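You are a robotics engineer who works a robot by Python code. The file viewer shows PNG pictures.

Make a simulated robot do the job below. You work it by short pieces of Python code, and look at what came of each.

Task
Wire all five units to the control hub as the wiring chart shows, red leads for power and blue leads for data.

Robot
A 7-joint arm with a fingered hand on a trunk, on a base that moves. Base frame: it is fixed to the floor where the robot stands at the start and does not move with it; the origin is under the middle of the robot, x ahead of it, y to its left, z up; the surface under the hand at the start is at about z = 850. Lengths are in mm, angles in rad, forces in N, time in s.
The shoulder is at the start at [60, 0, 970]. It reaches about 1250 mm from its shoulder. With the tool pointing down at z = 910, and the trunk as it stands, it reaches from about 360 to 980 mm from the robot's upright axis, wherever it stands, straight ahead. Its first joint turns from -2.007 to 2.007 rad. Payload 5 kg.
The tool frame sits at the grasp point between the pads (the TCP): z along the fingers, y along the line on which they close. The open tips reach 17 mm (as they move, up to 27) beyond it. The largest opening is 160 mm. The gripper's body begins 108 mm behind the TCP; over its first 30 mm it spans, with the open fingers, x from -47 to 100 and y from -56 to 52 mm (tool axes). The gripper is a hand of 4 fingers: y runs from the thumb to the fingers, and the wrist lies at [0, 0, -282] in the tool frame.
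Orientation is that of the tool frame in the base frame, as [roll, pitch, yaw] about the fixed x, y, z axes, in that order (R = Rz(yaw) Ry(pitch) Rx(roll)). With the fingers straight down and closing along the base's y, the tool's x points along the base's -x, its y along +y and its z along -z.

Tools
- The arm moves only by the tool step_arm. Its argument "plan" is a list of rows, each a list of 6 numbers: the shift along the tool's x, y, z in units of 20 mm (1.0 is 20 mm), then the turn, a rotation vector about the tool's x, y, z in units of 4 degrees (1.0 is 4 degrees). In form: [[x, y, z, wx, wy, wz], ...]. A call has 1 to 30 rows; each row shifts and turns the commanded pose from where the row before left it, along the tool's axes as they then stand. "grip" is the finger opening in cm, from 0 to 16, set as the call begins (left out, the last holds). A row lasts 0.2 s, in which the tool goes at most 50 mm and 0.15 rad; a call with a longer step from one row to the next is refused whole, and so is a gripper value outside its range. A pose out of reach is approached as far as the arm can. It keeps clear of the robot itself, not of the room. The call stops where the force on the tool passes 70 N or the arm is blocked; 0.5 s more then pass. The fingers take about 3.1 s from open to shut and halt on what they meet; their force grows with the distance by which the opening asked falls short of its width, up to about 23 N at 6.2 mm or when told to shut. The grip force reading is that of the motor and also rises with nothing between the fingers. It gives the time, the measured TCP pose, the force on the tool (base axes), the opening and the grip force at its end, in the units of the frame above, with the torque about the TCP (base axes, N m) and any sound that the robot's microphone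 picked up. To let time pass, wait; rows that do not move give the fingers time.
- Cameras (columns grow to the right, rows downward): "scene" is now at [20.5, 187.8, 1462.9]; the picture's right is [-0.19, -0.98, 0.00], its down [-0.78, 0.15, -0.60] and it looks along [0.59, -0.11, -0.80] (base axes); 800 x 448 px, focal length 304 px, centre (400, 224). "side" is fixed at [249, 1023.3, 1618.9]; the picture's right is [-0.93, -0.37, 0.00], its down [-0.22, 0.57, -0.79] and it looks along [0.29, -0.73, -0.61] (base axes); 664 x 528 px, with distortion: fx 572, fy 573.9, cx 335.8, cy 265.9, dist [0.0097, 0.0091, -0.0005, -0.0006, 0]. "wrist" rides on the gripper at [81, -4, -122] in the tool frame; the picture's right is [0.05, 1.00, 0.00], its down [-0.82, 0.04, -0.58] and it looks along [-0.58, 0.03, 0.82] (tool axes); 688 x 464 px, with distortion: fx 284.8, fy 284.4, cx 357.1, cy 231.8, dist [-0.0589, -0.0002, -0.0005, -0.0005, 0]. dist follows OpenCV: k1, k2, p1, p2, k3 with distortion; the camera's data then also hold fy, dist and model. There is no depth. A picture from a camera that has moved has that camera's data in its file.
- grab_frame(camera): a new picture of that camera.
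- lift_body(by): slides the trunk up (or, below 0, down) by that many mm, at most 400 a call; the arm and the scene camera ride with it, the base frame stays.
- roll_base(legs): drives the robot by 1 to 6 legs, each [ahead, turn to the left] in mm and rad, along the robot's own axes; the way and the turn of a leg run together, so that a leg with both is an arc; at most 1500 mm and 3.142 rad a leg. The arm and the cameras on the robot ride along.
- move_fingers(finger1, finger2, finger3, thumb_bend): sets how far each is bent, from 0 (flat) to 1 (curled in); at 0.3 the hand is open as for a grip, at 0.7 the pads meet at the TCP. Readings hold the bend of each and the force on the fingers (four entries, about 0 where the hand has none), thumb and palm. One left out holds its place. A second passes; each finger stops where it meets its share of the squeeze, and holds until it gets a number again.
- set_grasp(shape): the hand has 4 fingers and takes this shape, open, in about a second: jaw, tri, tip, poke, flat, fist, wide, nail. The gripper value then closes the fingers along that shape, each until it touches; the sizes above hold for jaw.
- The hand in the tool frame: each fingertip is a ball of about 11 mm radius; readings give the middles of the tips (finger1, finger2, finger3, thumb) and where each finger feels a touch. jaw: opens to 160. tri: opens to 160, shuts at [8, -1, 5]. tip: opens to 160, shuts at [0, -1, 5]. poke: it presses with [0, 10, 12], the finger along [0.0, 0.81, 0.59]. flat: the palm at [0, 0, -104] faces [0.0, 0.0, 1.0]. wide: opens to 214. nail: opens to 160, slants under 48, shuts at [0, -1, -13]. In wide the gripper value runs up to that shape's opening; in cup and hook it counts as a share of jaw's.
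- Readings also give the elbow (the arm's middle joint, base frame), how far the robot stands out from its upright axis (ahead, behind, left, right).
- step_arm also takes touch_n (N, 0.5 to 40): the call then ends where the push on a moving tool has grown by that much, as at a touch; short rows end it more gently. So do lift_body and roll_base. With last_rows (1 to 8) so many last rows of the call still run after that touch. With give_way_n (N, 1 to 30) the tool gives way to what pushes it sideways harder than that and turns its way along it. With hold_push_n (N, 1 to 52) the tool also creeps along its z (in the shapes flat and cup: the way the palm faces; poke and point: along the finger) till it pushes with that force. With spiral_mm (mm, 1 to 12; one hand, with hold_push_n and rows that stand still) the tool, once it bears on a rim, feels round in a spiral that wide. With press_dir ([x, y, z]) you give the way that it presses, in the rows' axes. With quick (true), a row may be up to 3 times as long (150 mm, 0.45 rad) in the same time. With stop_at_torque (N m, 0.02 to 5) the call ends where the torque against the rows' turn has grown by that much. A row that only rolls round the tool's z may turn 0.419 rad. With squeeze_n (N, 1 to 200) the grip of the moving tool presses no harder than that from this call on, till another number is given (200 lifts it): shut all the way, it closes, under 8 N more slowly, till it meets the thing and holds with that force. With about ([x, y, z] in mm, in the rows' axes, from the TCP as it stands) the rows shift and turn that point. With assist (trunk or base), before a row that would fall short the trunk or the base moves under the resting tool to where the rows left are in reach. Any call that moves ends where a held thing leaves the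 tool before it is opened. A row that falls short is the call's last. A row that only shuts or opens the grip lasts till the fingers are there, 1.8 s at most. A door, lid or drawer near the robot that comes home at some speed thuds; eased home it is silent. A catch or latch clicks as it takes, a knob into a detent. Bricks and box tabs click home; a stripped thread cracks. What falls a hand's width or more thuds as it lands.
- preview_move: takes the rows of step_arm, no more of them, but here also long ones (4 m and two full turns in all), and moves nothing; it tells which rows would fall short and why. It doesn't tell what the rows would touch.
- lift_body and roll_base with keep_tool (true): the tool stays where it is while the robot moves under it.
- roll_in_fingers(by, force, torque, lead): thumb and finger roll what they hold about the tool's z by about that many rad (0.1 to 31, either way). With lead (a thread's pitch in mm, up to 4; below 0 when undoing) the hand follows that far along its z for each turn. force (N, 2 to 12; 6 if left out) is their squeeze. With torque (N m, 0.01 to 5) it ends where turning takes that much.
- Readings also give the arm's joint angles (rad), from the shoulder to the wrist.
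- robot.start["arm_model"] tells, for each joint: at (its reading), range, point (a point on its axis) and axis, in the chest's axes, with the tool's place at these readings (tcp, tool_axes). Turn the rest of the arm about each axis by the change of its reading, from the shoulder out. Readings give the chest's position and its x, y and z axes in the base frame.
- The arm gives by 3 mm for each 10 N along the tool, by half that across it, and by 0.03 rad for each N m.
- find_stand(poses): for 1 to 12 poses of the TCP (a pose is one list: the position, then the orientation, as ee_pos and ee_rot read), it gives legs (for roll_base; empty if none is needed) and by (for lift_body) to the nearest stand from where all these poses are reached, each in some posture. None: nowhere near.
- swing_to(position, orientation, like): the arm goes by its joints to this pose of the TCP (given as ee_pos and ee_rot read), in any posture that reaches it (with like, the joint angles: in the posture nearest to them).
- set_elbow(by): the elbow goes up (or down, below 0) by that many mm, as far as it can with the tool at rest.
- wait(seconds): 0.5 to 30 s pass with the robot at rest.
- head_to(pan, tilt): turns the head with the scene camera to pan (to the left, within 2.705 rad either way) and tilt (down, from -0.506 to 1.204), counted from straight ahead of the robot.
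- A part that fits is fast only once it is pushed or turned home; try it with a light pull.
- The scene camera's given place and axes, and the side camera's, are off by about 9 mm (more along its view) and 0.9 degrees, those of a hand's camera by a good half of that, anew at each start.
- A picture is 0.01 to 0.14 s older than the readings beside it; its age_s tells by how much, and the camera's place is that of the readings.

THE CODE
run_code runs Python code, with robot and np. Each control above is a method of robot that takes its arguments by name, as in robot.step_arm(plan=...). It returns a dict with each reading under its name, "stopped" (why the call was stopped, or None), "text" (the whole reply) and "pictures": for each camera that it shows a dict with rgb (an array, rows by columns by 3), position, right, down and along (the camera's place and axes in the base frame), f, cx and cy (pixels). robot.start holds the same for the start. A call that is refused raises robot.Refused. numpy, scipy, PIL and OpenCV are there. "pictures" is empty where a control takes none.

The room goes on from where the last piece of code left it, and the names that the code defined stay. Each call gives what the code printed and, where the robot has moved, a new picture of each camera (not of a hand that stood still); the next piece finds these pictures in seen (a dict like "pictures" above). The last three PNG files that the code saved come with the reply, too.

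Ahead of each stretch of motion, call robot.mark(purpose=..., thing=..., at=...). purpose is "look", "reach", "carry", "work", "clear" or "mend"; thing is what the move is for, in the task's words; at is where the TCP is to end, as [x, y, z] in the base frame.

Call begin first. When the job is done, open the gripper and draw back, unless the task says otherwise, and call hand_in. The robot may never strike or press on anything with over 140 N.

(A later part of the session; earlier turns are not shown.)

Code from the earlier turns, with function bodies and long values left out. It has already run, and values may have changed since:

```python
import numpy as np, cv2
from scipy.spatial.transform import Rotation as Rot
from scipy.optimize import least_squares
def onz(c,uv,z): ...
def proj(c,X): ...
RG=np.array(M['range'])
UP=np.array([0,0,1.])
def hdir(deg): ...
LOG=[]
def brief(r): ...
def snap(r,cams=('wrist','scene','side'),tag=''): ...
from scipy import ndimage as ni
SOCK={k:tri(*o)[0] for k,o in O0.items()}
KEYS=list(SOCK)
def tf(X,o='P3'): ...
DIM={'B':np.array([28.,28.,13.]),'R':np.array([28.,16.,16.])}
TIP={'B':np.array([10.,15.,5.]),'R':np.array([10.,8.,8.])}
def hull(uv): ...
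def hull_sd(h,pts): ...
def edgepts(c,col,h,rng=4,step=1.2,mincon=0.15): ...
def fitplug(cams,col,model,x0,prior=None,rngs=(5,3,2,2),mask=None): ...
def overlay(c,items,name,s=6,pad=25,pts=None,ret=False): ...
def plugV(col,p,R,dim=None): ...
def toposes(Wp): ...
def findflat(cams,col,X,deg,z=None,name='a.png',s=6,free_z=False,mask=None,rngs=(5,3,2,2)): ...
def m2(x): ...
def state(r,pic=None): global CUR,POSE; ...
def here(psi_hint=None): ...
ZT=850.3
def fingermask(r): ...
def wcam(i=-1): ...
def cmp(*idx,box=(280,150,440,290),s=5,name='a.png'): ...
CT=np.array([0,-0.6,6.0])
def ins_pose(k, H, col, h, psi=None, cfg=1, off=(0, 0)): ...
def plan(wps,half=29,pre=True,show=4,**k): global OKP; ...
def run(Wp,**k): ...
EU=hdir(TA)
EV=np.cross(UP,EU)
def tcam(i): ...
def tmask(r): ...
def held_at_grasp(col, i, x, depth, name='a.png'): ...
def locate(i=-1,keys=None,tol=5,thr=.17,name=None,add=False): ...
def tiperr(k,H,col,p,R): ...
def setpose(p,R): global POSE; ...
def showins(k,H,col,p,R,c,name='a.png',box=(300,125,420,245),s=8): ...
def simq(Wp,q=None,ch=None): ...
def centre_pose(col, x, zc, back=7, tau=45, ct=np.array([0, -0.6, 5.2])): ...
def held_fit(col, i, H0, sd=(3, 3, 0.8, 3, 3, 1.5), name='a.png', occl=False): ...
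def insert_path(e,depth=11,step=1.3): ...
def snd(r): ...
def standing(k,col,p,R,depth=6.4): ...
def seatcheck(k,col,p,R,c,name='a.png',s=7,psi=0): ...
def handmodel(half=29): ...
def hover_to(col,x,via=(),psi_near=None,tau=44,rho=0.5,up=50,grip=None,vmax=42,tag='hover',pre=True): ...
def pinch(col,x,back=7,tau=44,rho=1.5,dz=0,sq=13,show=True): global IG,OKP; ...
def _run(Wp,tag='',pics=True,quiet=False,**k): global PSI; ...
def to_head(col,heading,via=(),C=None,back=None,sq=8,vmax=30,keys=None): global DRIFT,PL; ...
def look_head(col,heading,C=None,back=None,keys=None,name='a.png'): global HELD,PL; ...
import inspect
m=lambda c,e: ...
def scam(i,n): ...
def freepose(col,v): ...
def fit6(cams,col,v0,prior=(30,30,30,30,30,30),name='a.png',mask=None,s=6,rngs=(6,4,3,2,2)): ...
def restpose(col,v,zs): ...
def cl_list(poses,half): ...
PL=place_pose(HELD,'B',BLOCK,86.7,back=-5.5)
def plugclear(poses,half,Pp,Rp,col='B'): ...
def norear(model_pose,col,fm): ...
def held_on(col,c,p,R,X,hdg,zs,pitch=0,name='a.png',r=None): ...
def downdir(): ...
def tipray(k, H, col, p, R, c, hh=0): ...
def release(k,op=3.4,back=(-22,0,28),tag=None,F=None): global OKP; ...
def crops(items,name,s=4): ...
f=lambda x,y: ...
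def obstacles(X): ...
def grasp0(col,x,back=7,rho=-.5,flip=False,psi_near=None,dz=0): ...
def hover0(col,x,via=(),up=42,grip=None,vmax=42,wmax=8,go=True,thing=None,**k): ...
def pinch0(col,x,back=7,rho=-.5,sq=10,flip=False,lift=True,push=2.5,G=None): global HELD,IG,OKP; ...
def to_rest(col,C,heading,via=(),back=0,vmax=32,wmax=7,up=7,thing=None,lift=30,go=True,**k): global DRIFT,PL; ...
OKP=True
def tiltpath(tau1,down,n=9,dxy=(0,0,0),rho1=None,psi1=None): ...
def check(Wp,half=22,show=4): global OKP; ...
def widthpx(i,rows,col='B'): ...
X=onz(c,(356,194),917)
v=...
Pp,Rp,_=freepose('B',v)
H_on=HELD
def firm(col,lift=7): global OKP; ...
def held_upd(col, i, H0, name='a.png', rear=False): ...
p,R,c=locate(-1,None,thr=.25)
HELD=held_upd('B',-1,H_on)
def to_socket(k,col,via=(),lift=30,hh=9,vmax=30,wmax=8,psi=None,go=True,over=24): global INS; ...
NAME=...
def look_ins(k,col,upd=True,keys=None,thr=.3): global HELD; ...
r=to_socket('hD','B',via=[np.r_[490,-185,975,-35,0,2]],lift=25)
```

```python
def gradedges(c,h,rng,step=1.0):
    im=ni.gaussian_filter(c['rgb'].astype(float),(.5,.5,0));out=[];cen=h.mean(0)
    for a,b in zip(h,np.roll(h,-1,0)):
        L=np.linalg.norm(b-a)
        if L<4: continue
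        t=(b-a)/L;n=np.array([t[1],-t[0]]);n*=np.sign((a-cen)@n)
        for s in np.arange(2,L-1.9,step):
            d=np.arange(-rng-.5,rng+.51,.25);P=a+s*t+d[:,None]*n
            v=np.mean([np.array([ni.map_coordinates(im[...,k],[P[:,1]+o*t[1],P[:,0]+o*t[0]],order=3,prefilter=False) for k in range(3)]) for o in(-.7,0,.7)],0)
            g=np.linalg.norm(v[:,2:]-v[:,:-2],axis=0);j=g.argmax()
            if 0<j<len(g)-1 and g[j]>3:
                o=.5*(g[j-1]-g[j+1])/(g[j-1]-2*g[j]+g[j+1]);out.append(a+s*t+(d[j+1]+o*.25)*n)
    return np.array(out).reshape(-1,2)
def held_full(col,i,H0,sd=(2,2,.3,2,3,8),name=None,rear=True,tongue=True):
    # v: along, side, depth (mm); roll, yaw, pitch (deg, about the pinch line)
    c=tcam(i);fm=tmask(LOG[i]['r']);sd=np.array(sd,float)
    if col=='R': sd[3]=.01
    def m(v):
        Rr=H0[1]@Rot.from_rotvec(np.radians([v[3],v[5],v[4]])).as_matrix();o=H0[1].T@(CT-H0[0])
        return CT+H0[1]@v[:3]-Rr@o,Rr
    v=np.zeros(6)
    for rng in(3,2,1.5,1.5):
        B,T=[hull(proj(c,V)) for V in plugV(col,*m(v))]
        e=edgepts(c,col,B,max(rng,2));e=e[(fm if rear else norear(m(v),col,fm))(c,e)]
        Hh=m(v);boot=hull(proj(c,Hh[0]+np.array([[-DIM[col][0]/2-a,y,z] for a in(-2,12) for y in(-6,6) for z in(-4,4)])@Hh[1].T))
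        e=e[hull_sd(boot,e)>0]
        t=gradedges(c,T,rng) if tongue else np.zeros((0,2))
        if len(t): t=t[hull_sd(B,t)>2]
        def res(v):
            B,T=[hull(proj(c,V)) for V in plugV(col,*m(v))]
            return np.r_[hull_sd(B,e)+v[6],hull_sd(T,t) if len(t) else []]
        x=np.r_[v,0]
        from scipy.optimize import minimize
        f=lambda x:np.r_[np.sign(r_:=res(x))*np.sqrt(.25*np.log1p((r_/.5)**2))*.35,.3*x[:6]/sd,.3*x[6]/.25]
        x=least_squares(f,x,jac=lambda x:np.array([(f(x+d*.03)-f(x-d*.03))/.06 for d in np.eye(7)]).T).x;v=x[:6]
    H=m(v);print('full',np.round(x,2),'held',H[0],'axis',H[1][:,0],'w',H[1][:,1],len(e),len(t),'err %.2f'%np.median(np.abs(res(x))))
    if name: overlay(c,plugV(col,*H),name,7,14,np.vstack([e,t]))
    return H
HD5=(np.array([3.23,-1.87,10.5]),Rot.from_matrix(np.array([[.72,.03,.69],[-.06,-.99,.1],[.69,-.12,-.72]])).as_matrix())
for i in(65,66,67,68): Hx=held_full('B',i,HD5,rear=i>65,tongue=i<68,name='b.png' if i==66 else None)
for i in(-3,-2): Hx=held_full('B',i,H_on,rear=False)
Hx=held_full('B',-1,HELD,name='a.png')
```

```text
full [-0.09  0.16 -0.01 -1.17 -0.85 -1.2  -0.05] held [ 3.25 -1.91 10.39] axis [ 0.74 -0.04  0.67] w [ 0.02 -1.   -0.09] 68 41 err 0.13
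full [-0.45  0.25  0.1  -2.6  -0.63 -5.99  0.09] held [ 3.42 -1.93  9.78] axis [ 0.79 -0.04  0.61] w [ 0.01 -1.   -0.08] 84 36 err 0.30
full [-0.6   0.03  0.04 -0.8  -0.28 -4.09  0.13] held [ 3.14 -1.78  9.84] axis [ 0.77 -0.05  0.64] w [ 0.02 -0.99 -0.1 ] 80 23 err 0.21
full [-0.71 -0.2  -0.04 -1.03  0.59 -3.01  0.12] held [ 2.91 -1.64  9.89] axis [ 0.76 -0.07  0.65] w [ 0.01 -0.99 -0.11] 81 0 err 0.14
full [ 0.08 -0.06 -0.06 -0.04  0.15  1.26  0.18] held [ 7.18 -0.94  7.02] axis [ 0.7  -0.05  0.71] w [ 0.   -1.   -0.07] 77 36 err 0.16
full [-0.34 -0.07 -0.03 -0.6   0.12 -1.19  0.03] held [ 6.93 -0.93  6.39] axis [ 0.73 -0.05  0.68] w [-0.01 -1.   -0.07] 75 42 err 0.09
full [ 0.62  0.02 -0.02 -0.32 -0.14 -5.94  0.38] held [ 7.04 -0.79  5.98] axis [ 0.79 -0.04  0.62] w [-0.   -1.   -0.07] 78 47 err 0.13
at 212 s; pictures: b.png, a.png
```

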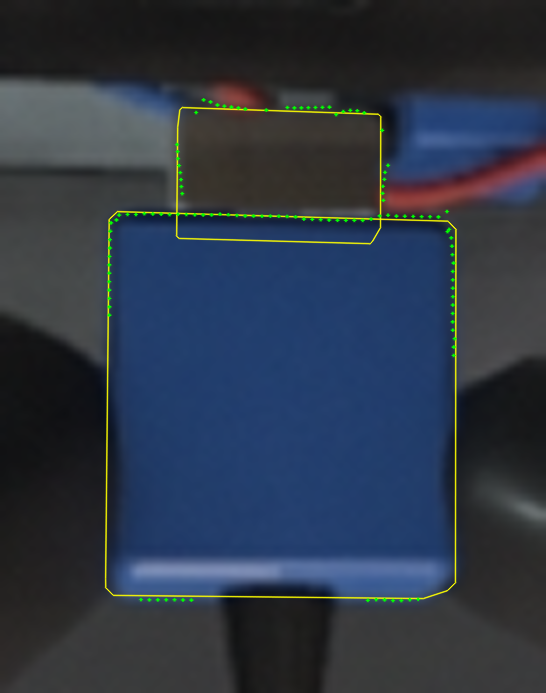

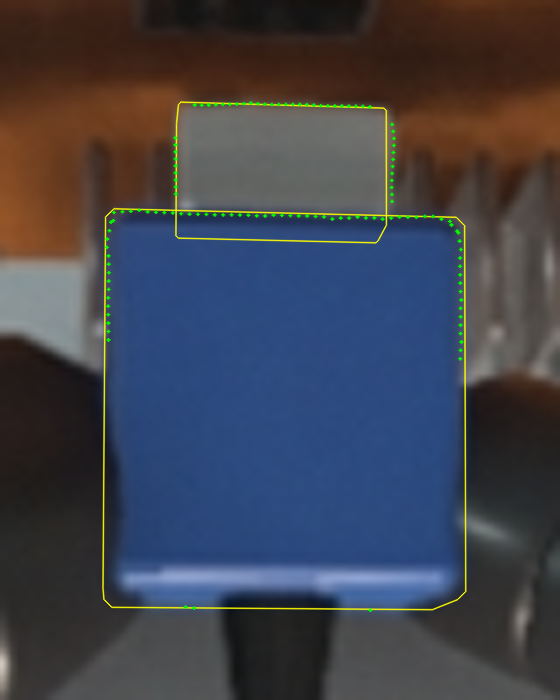

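```python
def go_in(k,col,gain=.65,psi=None,touch=4,off=(0,0),depth=10.5):
    global OKP
    v=here();b=v.copy();b[:2]=gain*v[:2]+(1-gain)*INS[:2]
    p,R=POSE;h0=(p+R@HELD[0]+R@HELD[1][:,0]*(DIM[col][0]/2+TIP[col][0])-SOCK[k])[2]
    T=ins_pose(k,HELD,col,0,psi=psi,off=off);T[3]+=360*np.round((b[3]-T[3])/360);print('correction',np.round(T-b+[0,0,h0,0,0,0],1))
    n=max(3,int(np.abs(T-b)[3:].max()/2.5)+1);A=T+[0,0,3.5,0,0,0]
    Wp=np.array([b+(A-b)*j/n for j in range(n+1)]+[T+[0,0,z,0,0,0] for z in np.arange(2.3,-depth,-1.3)]);OKP=True
    robot.mark(purpose='work',thing={'B':'blue lead','R':'red lead'}[col]+' into socket '+NAME.get(k,k),at=(T[:3]-[0,0,9]).round().tolist())
    r=run(Wp,tag='in '+k,touch_n=touch)
    p,R,c=locate(-1,None,thr=.3);setpose(p,R);e=tiperr(k,HELD,col,p,R);tipray(k,HELD,col,p,R,c);showins(k,HELD,col,p,R,c,s=7);return e
HELD=Hx
e=go_in('hD','B')
```

```text
correction [ 0.3 -0.6  0.1 -1.  -5.9 -1. ]
t 214.6 stop stopped in row 10: the force on the tool changed by as much as was asked; the commanded pose now lies on the row's line, as far along as the tool got pos [ 472.2 -177.2  917.1] psi/tau/roll [ -0.4 -51.8   2.5] F [-0.5 -0.4  0. ] open 134.3 gf 19.5
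  bend [0.02, 0.67, 0.04, 0.65] ff [0.1, 19.5, 0.0, 0.1, 19.5, 0.0] tips [-0.2, 17.1, 5.0] [-0.3, -20.1, 2.9] q [ 0.   -0.06 -0.41  2.17  1.08  0.38 -2.88]
  miss [-0.83  0.06  5.74 -0.17  0.21 -0.05] []
locate [-0.2   1.59  0.34 -1.18 -0.29  0.29] {'hP': (np.float64(0.07), [-0.0, 0.0])}
tip rel. socket (u,v,h) [-0.46 -0.21 -1.92] lean u,v [-0.14 -0.03] yaw -0.2
if touching: u,v [-6.36 -0.68] shift along ray -6.22
at 215 s; pictures: scene, wrist, side, a.png
```

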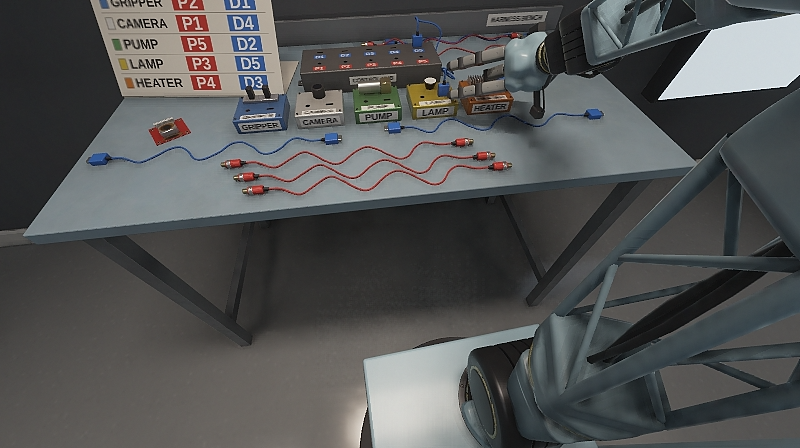

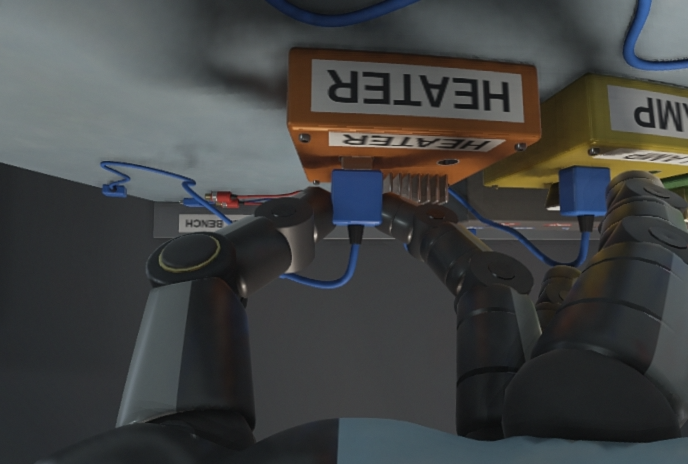

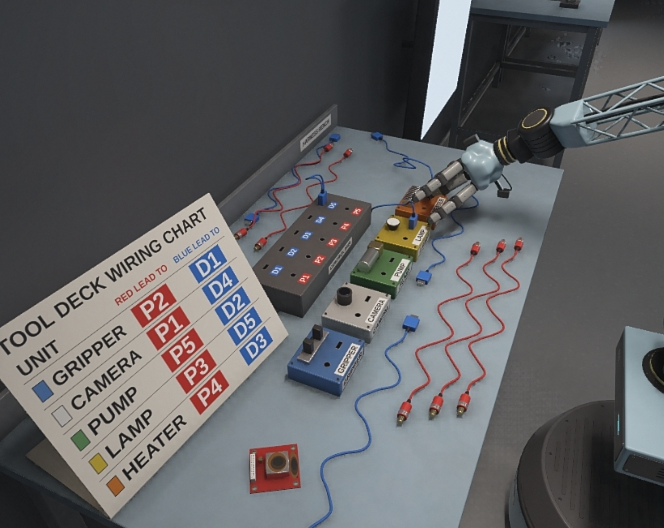

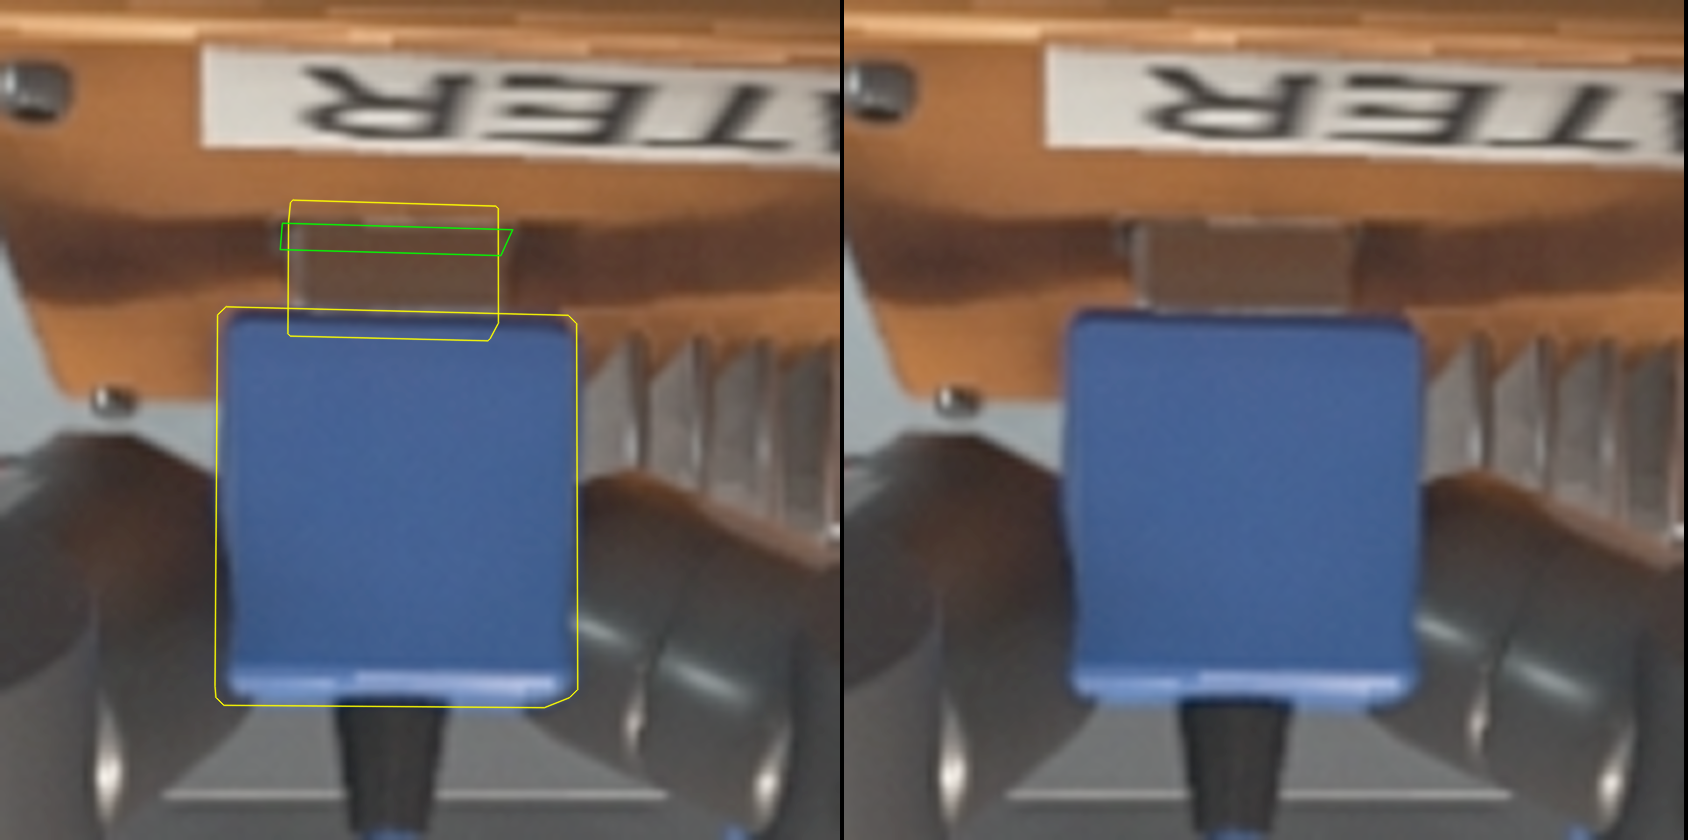

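```python
def push_home(k,col,F=21,n=8):
    r=state(robot.step_arm(plan=[[0]*6]*n,hold_push_n=F,press_dir=downdir()));brief(r);print(r['force'],snd(r),r.get('touch'))
    snap(r,cams=('wrist',),tag='home '+k)
    p,R,c=locate(-1,None,thr=.3);setpose(p,R);e=tiperr(k,HELD,col,p,R);showins(k,HELD,col,p,R,c,s=7);return e
print(cl_list(toposes([here()+[0,0,-9,0,0,0]]),22)[:3])
e=push_home('hD','B')
```

```text
[(np.float64(0.5), 'unit l', 'f1'), (np.float64(3.1), 'unit h', 'nail'), (np.float64(12.2), 'feat h', 'thumb')]
t 216.5 stop None pos [ 473.5 -178.8  908.7] psi/tau/roll [ -0.5 -52.3   2.2] F [ 1.68  0.13 13.01] open 134.0 gf 22.2
  bend [0.02, 0.67, 0.04, 0.65] ff [0.0, 21.8, 0.0, 0.0, 22.3, 0.1] tips [-0.2, 17.1, 5.0] [-0.3, -20.1, 2.9] q [-0.   -0.06 -0.42  2.19  1.17  0.37 -2.97]
[4.1, -0.5, 21.7] [] [None, [0.3, 13.0, 5.2], None, [-0.1, -13.4, 3.0]]
locate [ 1.95  0.17  7.31 -0.28  0.9  -1.5 ] {'hP': (np.float64(0.09), [-0.1, -0.1]), 'hD': (np.float64(0.18), [0.9, 1.0])}
tip rel. socket (u,v,h) [  5.87   2.05 -11.5 ] lean u,v [ 0.29 -0.35] yaw -0.1
at 217 s; pictures: scene, wrist, side, a.png
```

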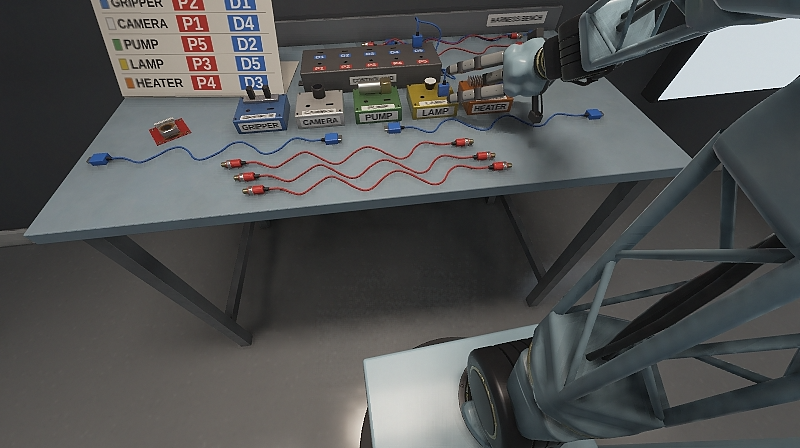

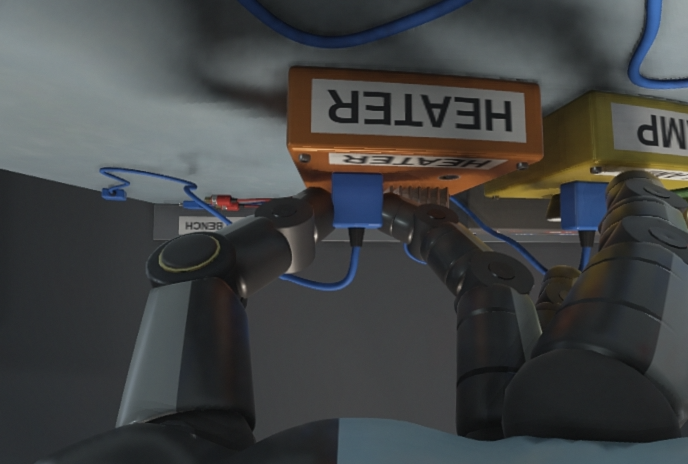

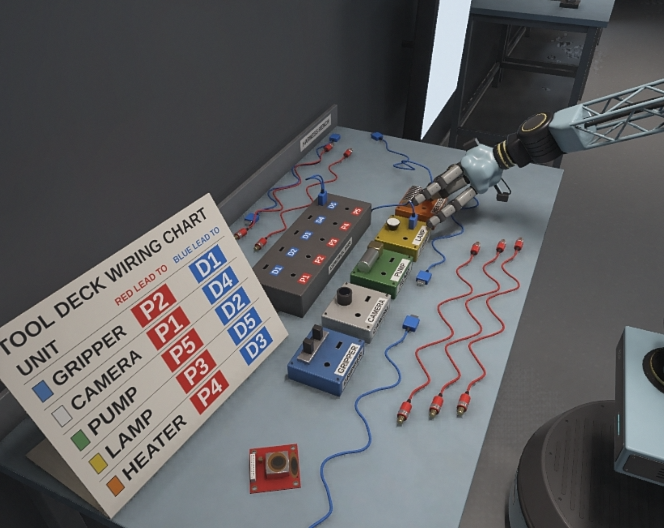

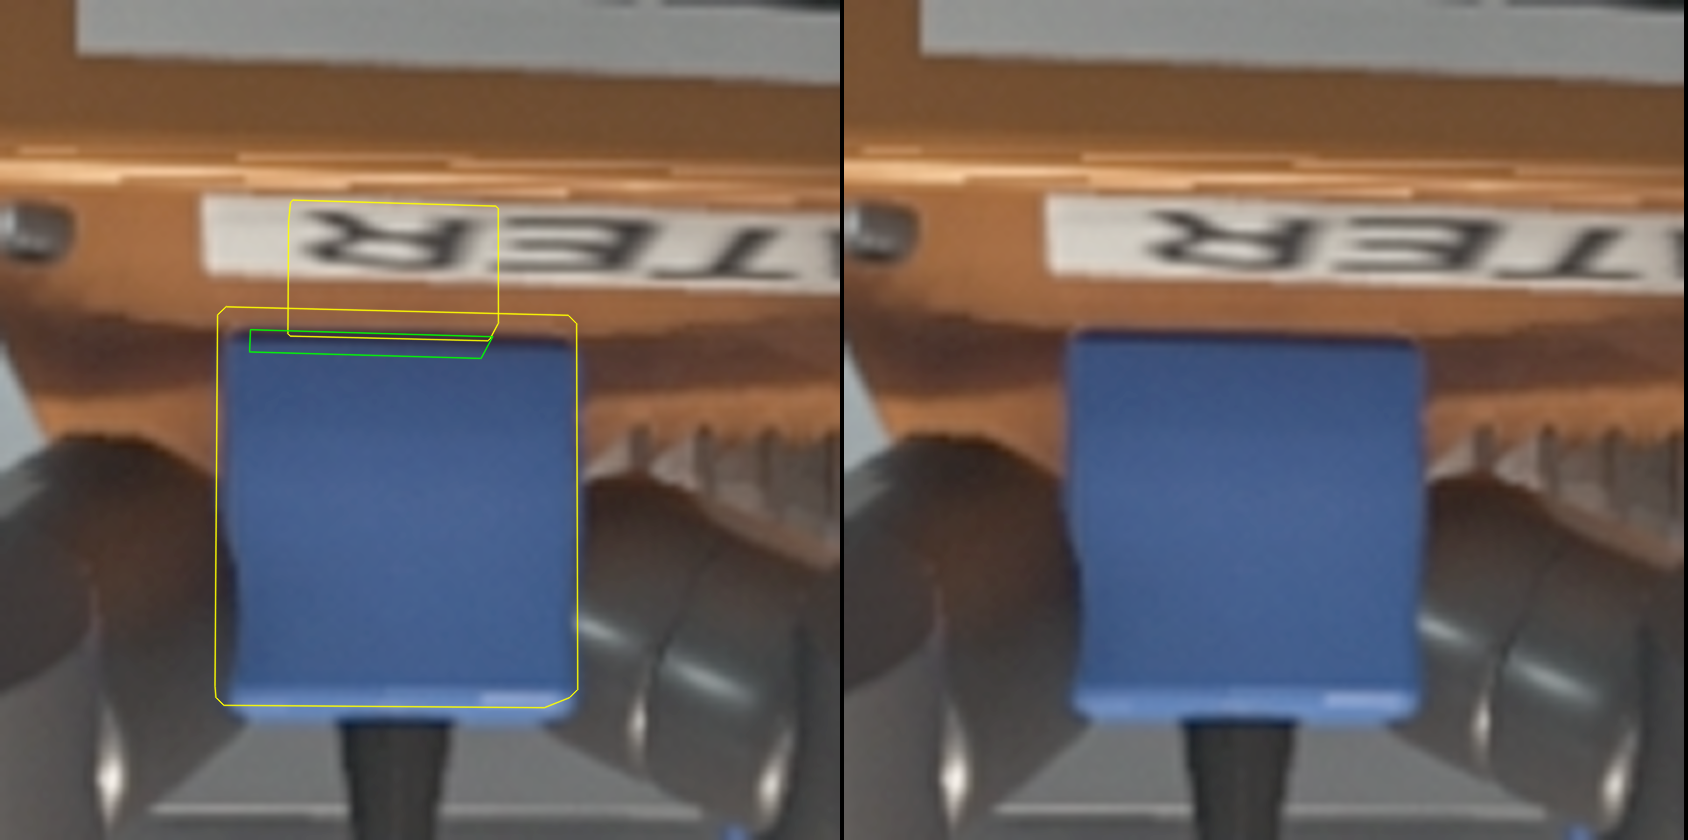

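```python
def push_home(k,col,F=21,n=8):
    r=state(robot.step_arm(plan=[[0]*6]*n,hold_push_n=F,press_dir=downdir()));brief(r);print(r['force'],snd(r),r.get('touch'))
    snap(r,cams=('wrist',),tag='home '+k)
    p,R,c=locate(-1,[q for q in KEYS if q!=k],thr=.3);setpose(p,R);e=tiperr(k,HELD,col,p,R);showins(k,HELD,col,p,R,c,s=6);return e
state(CUR)
r=release('hD')
p,R,c=locate(-1,None,thr=.3);setpose(p,R)
seatcheck('hD','B',p,R,c,name='a.png')
```

```text
unloaded [1.4, -0.6, 1.7]
open 33.6 [0.1, 0.0, 0.1, 0.0, 0.0, 0.0] [-0.2, -0.8, 0.3]
t 219.7 stop None pos [ 449.6 -177.6  936.4] psi/tau/roll [ -0.4 -51.9   2.4] F [ 0.6  0.2 -0.2] open 33.6 gf 0.0
  bend [0.01, 0.61, 0.02, 0.62] ff [0.0, 0.0, 0.0, 0.0, 0.1, 0.1] tips [0.3, 28.1, 6.7] [0.4, -29.6, 5.1] q [ 0.03 -0.13 -0.39  2.19  0.95  0.39 -2.76]
  miss [-0.91  1.1  -0.65 -0.01 -0.14  0.08] []
locate [-0.86  1.31 -0.69 -0.89  0.86 -0.11] {'lP': (np.float64(0.04), [0.0, -0.0]), 'hP': (np.float64(0.04), [-0.0, 0.0])}
seat hD v,h,lean [-0.12  0.2  -0.91] err 0.30
at 220 s; pictures: scene, wrist, side, a.png
```

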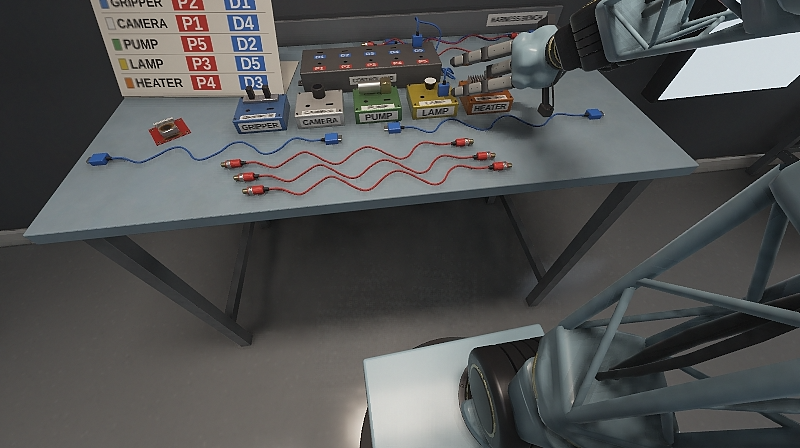

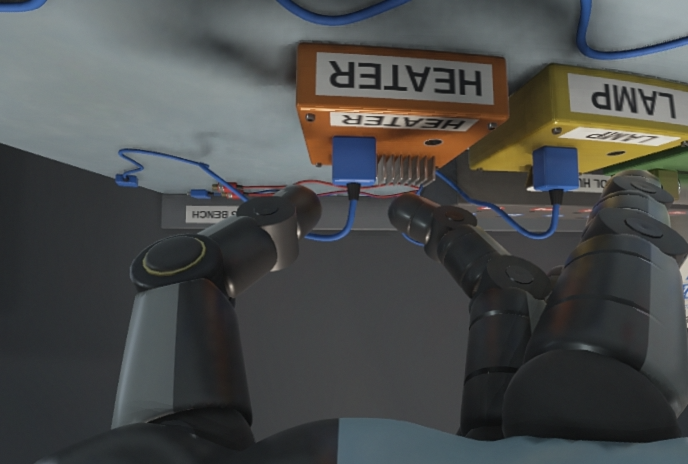

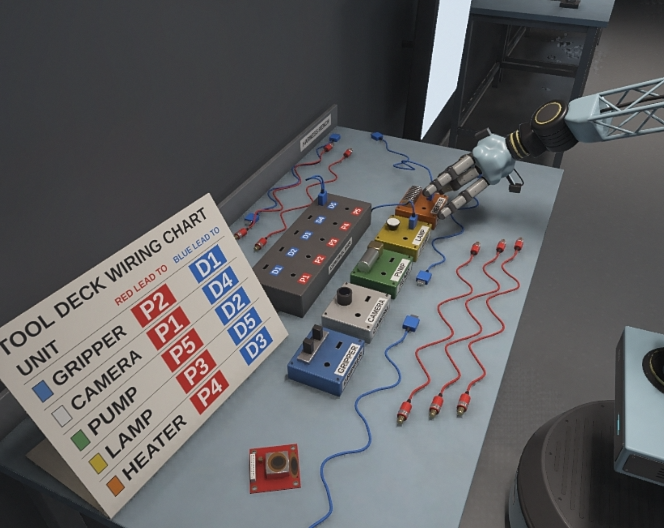

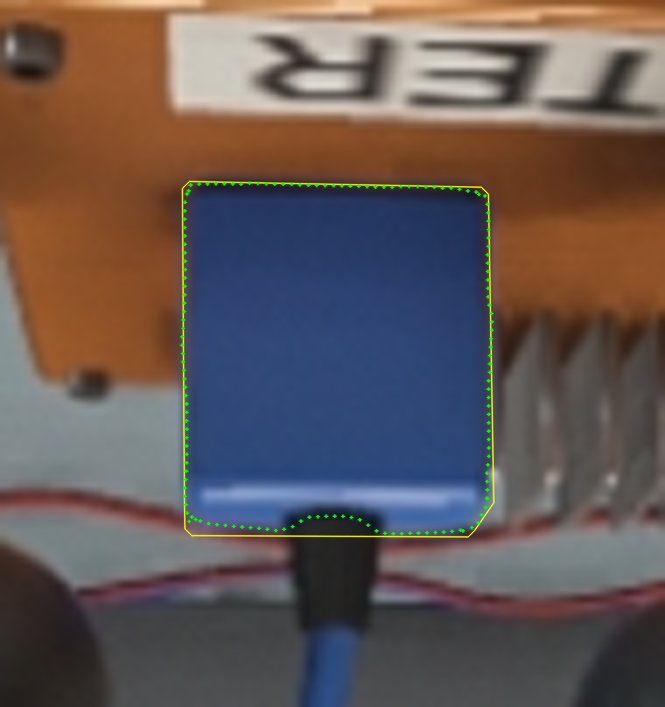

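```python
i=[j for j,l in enumerate(LOG) if l['tag']=='hover B4b'][-1];c=wcam(i)
X=onz(c,(435,298),ZT+8);xb=findflat([c],'B',X[:2],267,name=None);
Wp=hover0('B',xb,via=[np.r_[415,-200,970,10,-40,2]],go=False,psi_near=60)
robot.mark(purpose='reach',thing='blue lead for the camera',at=grasp0('B',xb,psi_near=60)[:3].round().tolist())
r=run(Wp,tag='hover B2b',grip=3.6)
c=wcam(-1);xb=findflat([c],'B',xb[:2],xb[2],mask=fingermask(r),rngs=(8,5,3,2,2))
```

```text
plug [ 378.23 -395.55  263.13] err 0.57 [96]
grasp [ 378.04 -388.43  869.2    81.13    0.     -0.5 ] [(np.float64(1.0), 'table', 'nail'), (np.float64(168.4), 'unit h', 'body'), (np.float64(173.2), 'plug hD', 'body'), (np.float64(185.9), 'feat h', 'body')]
clear: plug hD/thumb 15.1@0, plug hD/f2 17.7@0, plug hD/nail 21.0@0, unit h/nail 31.1@0
16 rows; would fall short: row 8, 9, 10, 11, 12, 13, 14, 15, 16 (row 8: the arm would meet the robot's body; short by 10.0 mm and 0.07 rad; another posture of the arm reaches the last pose; with assist the robot looks for a place from which the rows are in reach)
Traceback (most recent call last):
  File "code127", line 6, in <module>
    r=run(Wp,tag='hover B2b',grip=3.6)
  File "code34", line 12, in run
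    if not OKP: raise RuntimeError('preview not clean')
                ^^^^^^^^^^^^^^^^^^^^^^^^^^^^^^^^^^^^^^^
RuntimeError: preview not clean
at 220 s; pictures: scene, wrist, side
```

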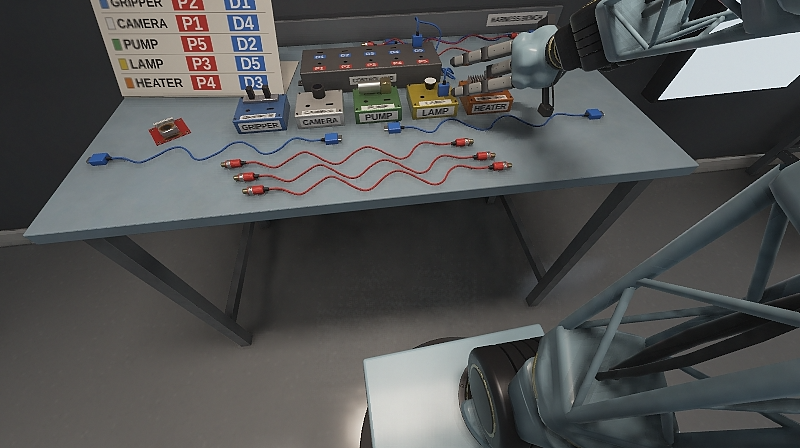

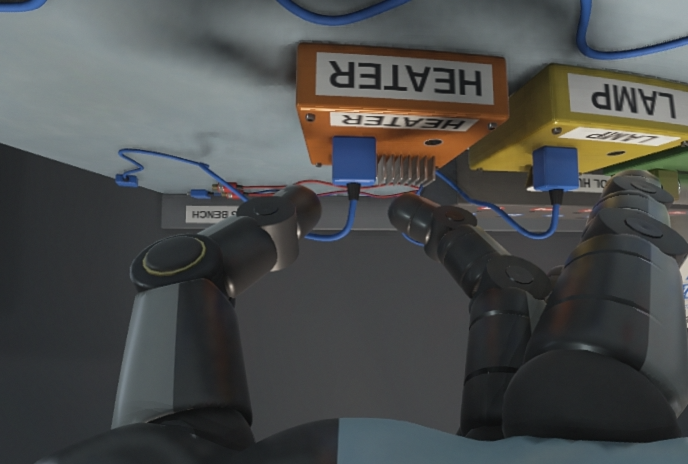

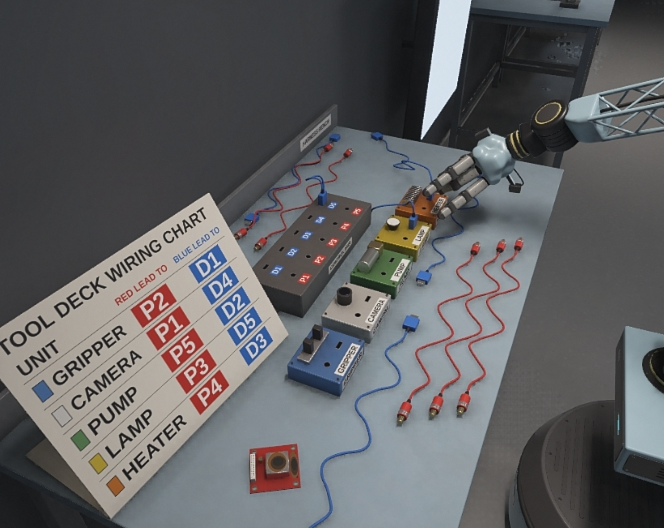

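```python
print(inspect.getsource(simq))
am=robot.start['arm_model'];print([j['range'] for j in (am['joints'] if isinstance(am,dict) and 'joints' in am else am)])
print(CUR['joint angles'],[l for l in CUR['text'].split('\n') if 'allow' in l])
print(np.round(simq(Wp),2)[::2])
```

```text
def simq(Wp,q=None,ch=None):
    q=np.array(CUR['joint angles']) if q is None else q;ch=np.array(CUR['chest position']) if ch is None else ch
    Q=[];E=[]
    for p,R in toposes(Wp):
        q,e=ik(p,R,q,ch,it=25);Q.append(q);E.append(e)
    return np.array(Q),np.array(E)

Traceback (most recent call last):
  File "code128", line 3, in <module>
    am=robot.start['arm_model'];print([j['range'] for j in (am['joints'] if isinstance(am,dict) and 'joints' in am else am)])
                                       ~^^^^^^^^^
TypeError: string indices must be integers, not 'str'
at 220 s; pictures: none, as the robot has not moved
```

```python
print(robot.start['arm_model']['range'] if 'range' in robot.start['arm_model'] else robot.start['arm_model'])
print(CUR['joint angles'],[l for l in CUR['text'].split('\n') if 'allow' in l])
Q_,E_=simq(Wp);print(np.round(Q_,2)[::2],np.round(E_,2).T)
```

```text
[[-1.95477, 1.95477], [-0.31416, 2.70526], [-2.56563, 2.56563], [0.03491, 2.56563], [-2.86234, 2.86234], [-2.00713, 2.00713], [-3.00197, 3.00197]]
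[0.031, -0.129, -0.391, 2.187, 0.953, 0.391, -2.761] ["joints allow a turn about the tool's z of: [4.712, -0.349]"]
[[ 0.03 -0.13 -0.4   2.18  0.96  0.39 -2.76]
 [ 0.09 -0.13 -0.39  2.11  0.76  0.56 -2.65]
 [ 0.13 -0.06 -0.44  1.94  0.6   0.9  -2.68]
 [ 0.17  0.06 -0.5   1.78  0.57  1.15 -2.9 ]
 [ 0.86  0.16  0.23  1.64  0.38  1.29 -3.  ]
 [ 1.33  0.32  0.87  1.53  0.03  1.37 -2.99]
 [ 1.47  0.5   1.22  1.46 -0.32  1.48 -3.  ]
 [ 1.52  0.73  1.53  1.45 -0.7   1.62 -3.  ]
 [ 1.54  0.79  1.57  1.51 -0.79  1.61 -3.  ]] [0. 0. 0. 0. 0. 0. 0. 0. 0. 0. 0. 0. 0. 0. 0. 0. 0.]
at 220 s; pictures: none, as the robot has not moved
```

```python
def jcheck(Wp):
    Q,E=simq(Wp);m=np.minimum(Q-RG[:,0],RG[:,1]-Q).min(0)
    print('joint margins',np.round(m,2),'j2min %.2f'%Q[:,1].min(),'ikerr %.3f'%E.max(),'end',np.round(Q[-1],2))
Wp=hover0('B',xb,via=[np.r_[425,-190,965,-5,-35,2]],go=False,psi_near=-90,flip=True);jcheck(Wp)
robot.mark(purpose='reach',thing='blue lead for the camera',at=grasp0('B',xb,psi_near=-90,flip=True)[:3].round().tolist())
r=run(Wp,tag='hover B2b',grip=3.6)
c=wcam(-1);xb=findflat([c],'B',xb[:2],xb[2],mask=fingermask(r),rngs=(8,5,3,2,2))
```

```text
grasp [ 380.11 -388.68  869.2   -94.87    0.     -0.5 ] [(np.float64(1.0), 'table', 'nail'), (np.float64(128.6), 'unit h', 'cam'), (np.float64(134.6), 'plug hD', 'cam'), (np.float64(156.5), 'feat h', 'cam')]
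clear: plug hD/thumb 15.1@0, plug hD/f2 17.7@0, plug hD/nail 21.0@0, unit h/nail 31.1@0
17 rows; every row is in reach
joint margins [1.52 0.18 2.17 0.38 1.91 0.61 0.24] j2min -0.13 ikerr 0.000 end [ 0.43  0.32 -0.27  1.49  0.08  1.36 -0.63]
t 223.6 stop None pos [ 380.3 -386.6  911.8] psi/tau/roll [-95.1   0.1  -0.6] F [-1.1 -0.8  0.1] open 34.3 gf 0.0
  bend [0.01, 0.61, 0.02, 0.62] ff [0.0, 0.0, 0.2, 0.0, 0.1, 0.0] tips [-0.4, 29.0, 6.7] [0.4, -29.6, 5.1] q [ 0.42  0.31 -0.28  1.49  0.08  1.36 -0.62]
  miss [ 0.8   2.56  0.76 -0.25 -0.07 -0.13] []
plug [ 376.79 -394.12  264.82] err 0.39 [134]
at 224 s; pictures: scene, wrist, side, a.png
```

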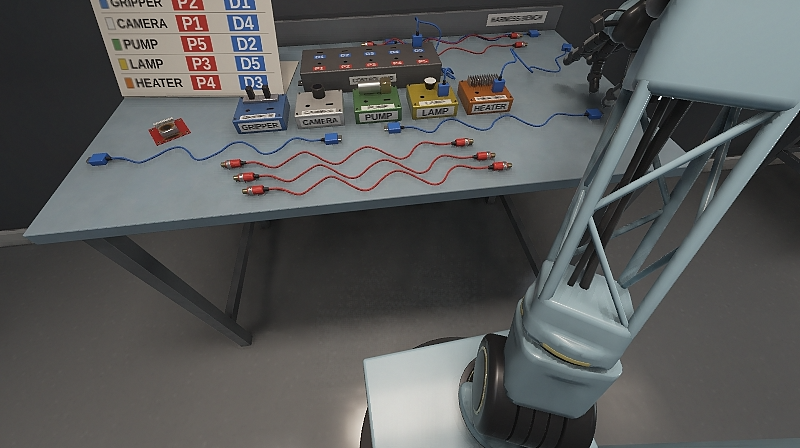

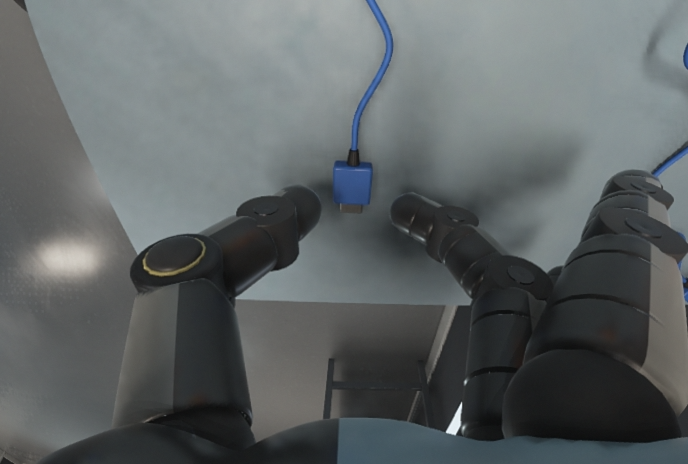

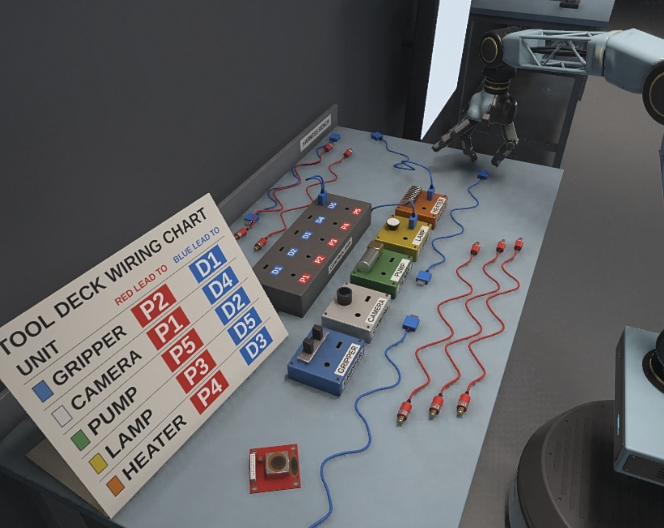

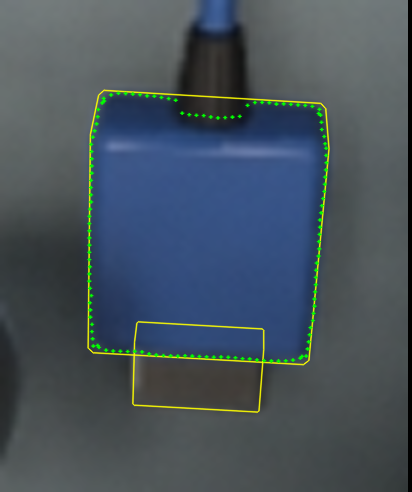

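```python
def settled(cmd,g=.3):
    p,R=POSE;p=p.copy();p[:2]=cmd[:2]+g*(p[:2]-cmd[:2]);setpose(p,R)
settled(Wp[-1])
r=pinch0('B',xb,flip=True,sq=8)
HELD=held_at_grasp('B',IG,xb,18.7,name='b.png')
BLK=SOCK['pP']+39.3*EU-51.5*EV;BLK[2]=912.9
ok=min(r['finger forces'][1],r['finger forces'][4])>3
if ok:
    r=to_rest('B',BLK,266.7,via=[np.r_[385,-250,960,-93,0,0],np.r_[400,20,975,-92,0,0]],thing='blue lead for the camera',vmax=40)
    p,R,c=locate(-1,None,thr=.25);setpose(p,R);print(PL-here())
    H2=held_fit('B',-1,HELD,occl=True)
```

```text
touch True [None, [0.5, 26.4, 19.3], None, None] off [ 0.73  0.57 -1.15  0.02  0.08 -0.13]
t 229.0 stop None pos [ 377.5 -386.5  868.6] psi/tau/roll [-93.3   0.   -0.5] F [-0.03  0.35  3.04] open 22.2 gf 8.2
  bend [0.21, 0.66, 0.18, 0.64] ff [0.0, 8.8, 0.1, 0.0, 7.7, 0.0] tips [-0.3, 19.1, 6.1] [0.0, -25.0, 4.3] q [ 0.42  0.32 -0.27  1.57  0.08  1.26 -0.66]
[None, [0.3, 11.9, 8.2], None, [0.6, -15.5, 6.4]]
held [-8.72 -2.38 12.44] axis [-1.   -0.03  0.  ] w [-0.03  1.   -0.01] err 0.40 91 pose-depth 19.0
place [531.05  94.89 931.6  -91.32  -0.08  -0.68] [(np.float64(-24.8), 'hub', 'f1d'), (np.float64(-3.8), 'feat p', 'thumb'), (np.float64(15.9), 'unit p', 'nail'), (np.float64(21.3), 'lens', 'cam')]
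clear: table/nail 1.1@0, table/f2 1.7@0, table/thumb 2.3@0, table/f1d 3.8@0
19 rows; every row is in reach
t 233.2 stop None pos [527.9  93.7 937.4] psi/tau/roll [-91.    0.   -0.6] F [ 0.5 -0.2  0.2] open 21.9 gf 7.6
  bend [0.21, 0.66, 0.18, 0.64] ff [0.0, 6.9, 0.0, 0.0, 7.0, 0.0] tips [-0.3, 19.1, 6.1] [0.0, -25.0, 4.3] q [-0.1   0.35  0.06  1.37 -0.02  1.43  0.17]
  miss [-3.92 -1.1  -0.51  0.38 -0.    0.14] []
[None, [-0.6, 10.9, 5.4], None, [0.0, -14.9, 6.1]]
locate [ 1.11  1.05  0.14 -0.67  1.02  0.67] {'D3': (np.float64(0.09), [-0.2, 0.2]), 'P2': (np.float64(0.07), [0.0, -0.1]), 'pD': (np.float64(0.2), [0.6, 0.5]), 'hP': (np.float64(0.17), [0.1, -0.0])}
[ 2.62  2.08 -7.03 -0.38  0.04 -0.22]
fit [ 1.47  0.04 -2.38  0.65  0.83 -0.16] held [-10.18  -2.36  14.82] axis [-1.   -0.02 -0.  ] err 0.11 90
at 233 s; pictures: scene, wrist, side, b.png, a.png
```

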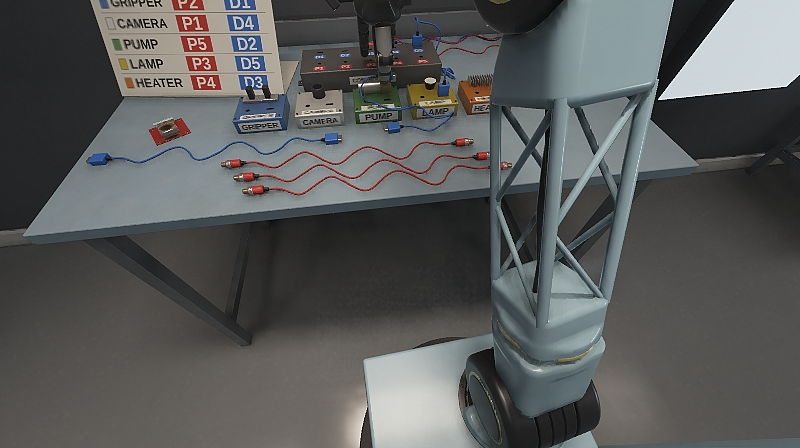

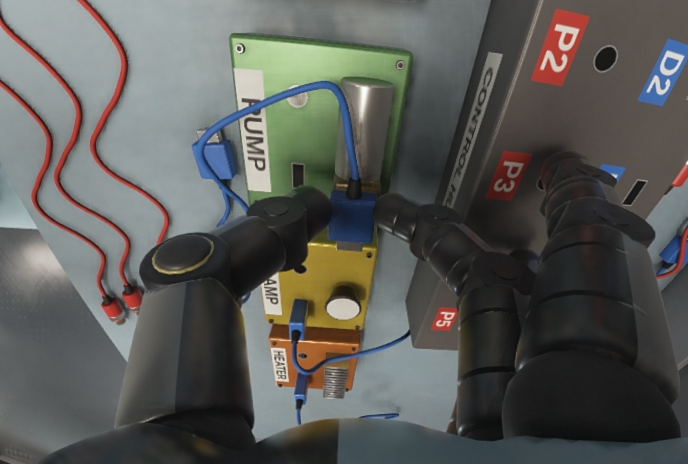

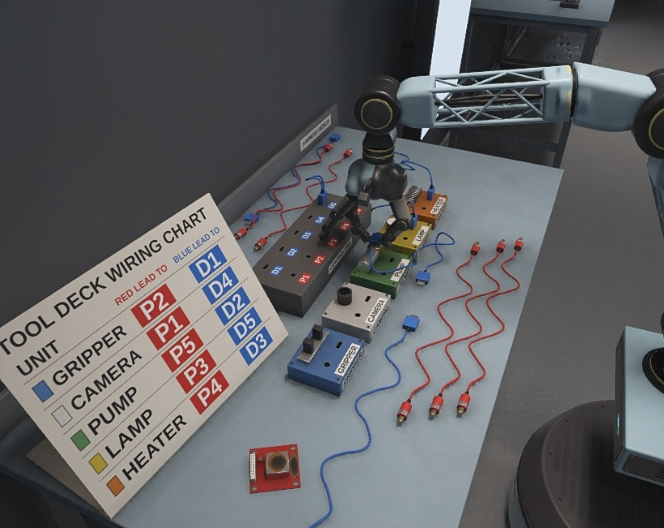

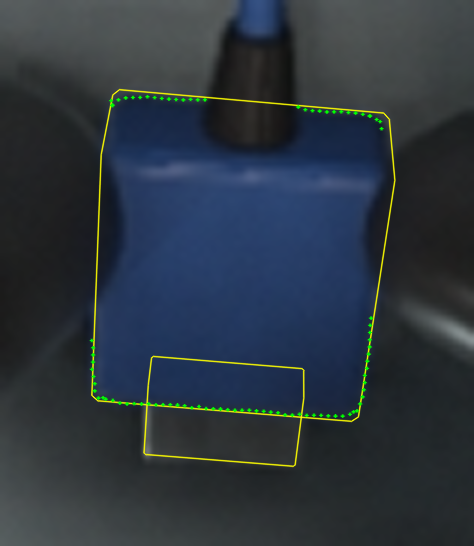

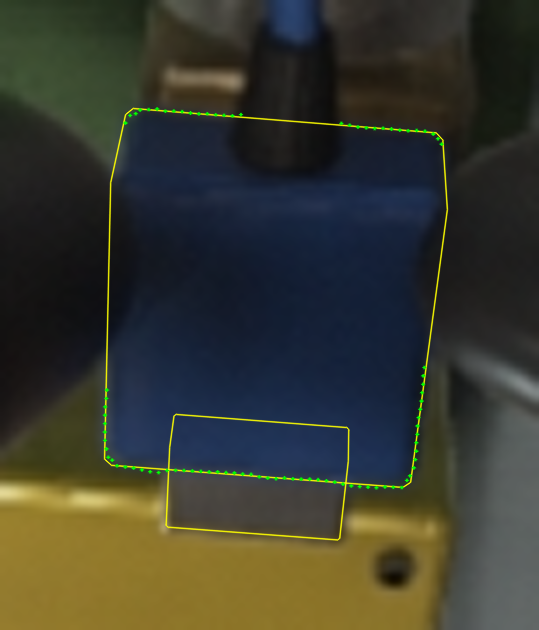

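```python
def set_and_push(push=6,g=.45,side=0,sq=4,tag='pushed'):
    global OKP
    b=here();d=PL-b;d[3:]=0;d[:2]*=g;d[:3]+=side*np.cross(UP,hdir(b[3]));OKP=True
    Wp=np.array([b,b+d*[.6,.6,.25,0,0,0],b+d*[1,1,.5,0,0,0]]+[b+d+[0,0,1.5-k*1.2,0,0,0] for k in range(0,7)])
    r=run(Wp,pics=False,touch_n=2.5,quiet=True);print('contact',r['stopped'] is not None,'dz %.1f'%(here()[2]-PL[2]),'dxy',(here()-PL)[:2])
    robot.mark(purpose='work',thing='lead: seat its plug deeper in the pinch',at=(PL[:3]-[0,0,8]).round().tolist())
    b=here();n=int(np.ceil(push/1.5))
    r=run(np.array([b+[0,0,-push*j/n,0,0,0] for j in range(n+1)]),pics=False,squeeze_n=sq);print(r.get('touch'))
    snap(r,cams=('wrist',),tag=tag);return r
r=set_and_push(6,side=0)
r=state(robot.move_fingers(finger1=0,finger3=0));brief(r)
snap(r,cams=('wrist',),tag='pushed')
p,R,c=locate(-1,['D3','P2','P3','D2','P5','lP','pP'],thr=.15);setpose(p,R);print(here(),'pinch height',(p+R@CT)[2]-912.9,'uv',tf(p+R@CT,'pP'))
Wp=tiltpath(-43,3.0,rho1=6);DRIFT=False;check(Wp)
cmp(-3,-1,box=(290,150,430,290),s=5)
```

```text
contact True dz 2.5 dxy [-2.89  2.32]
t 236.5 stop None pos [529.3  96.2 928.8] psi/tau/roll [-90.9   0.   -0.3] F [-1.8 -0.9  5.9] open 22.1 gf 4.8
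  bend [0.2, 0.65, 0.14, 0.64] ff [0.0, 4.5, 0.1, 0.0, 5.7, 0.0] tips [0.5, 20.3, 5.8] [0.1, -24.4, 4.4] q [-0.11  0.36  0.06  1.38 -0.02  1.41  0.18]
  miss [ 1.    0.01 -0.41 -0.02  0.01  0.11] []
[None, [0.0, 11.5, 7.0], None, [0.2, -14.2, 3.0]]
t 237.5 stop None pos [529.6  96.4 928.3] psi/tau/roll [-90.9   0.   -0.3] F [-0.5  -1.26  4.84] open 124.8 gf 4.4
  bend [0.13, 0.65, 0.14, 0.63] ff [0.1, 4.3, 0.1, 0.1, 4.6, 0.0] tips [0.1, 19.8, 7.3] [0.1, -24.4, 4.4] q [-0.11  0.36  0.06  1.38 -0.02  1.41  0.18]
locate [ 0.6   1.59 -0.44 -2.42  2.39 -0.78] {'P2': (np.float64(0.08), [-0.1, -0.1]), 'P3': (np.float64(0.09), [0.1, 0.1]), 'lP': (np.float64(0.05), [0.0, 0.0])}
[530.4   96.02 928.7  -90.85  -0.1   -0.21] pinch height 9.799114165062292 uv [ 40.18 -41.63 922.7 ]
[(np.float64(-3.5), 'feat p', 'thumb'), (np.float64(3.6), 'hub', 'f1'), (np.float64(15.1), 'unit p', 'nail'), (np.float64(26.0), 'lens', 'cam')]
every row is in reach
at 238 s; pictures: scene, wrist, side, a.png
```

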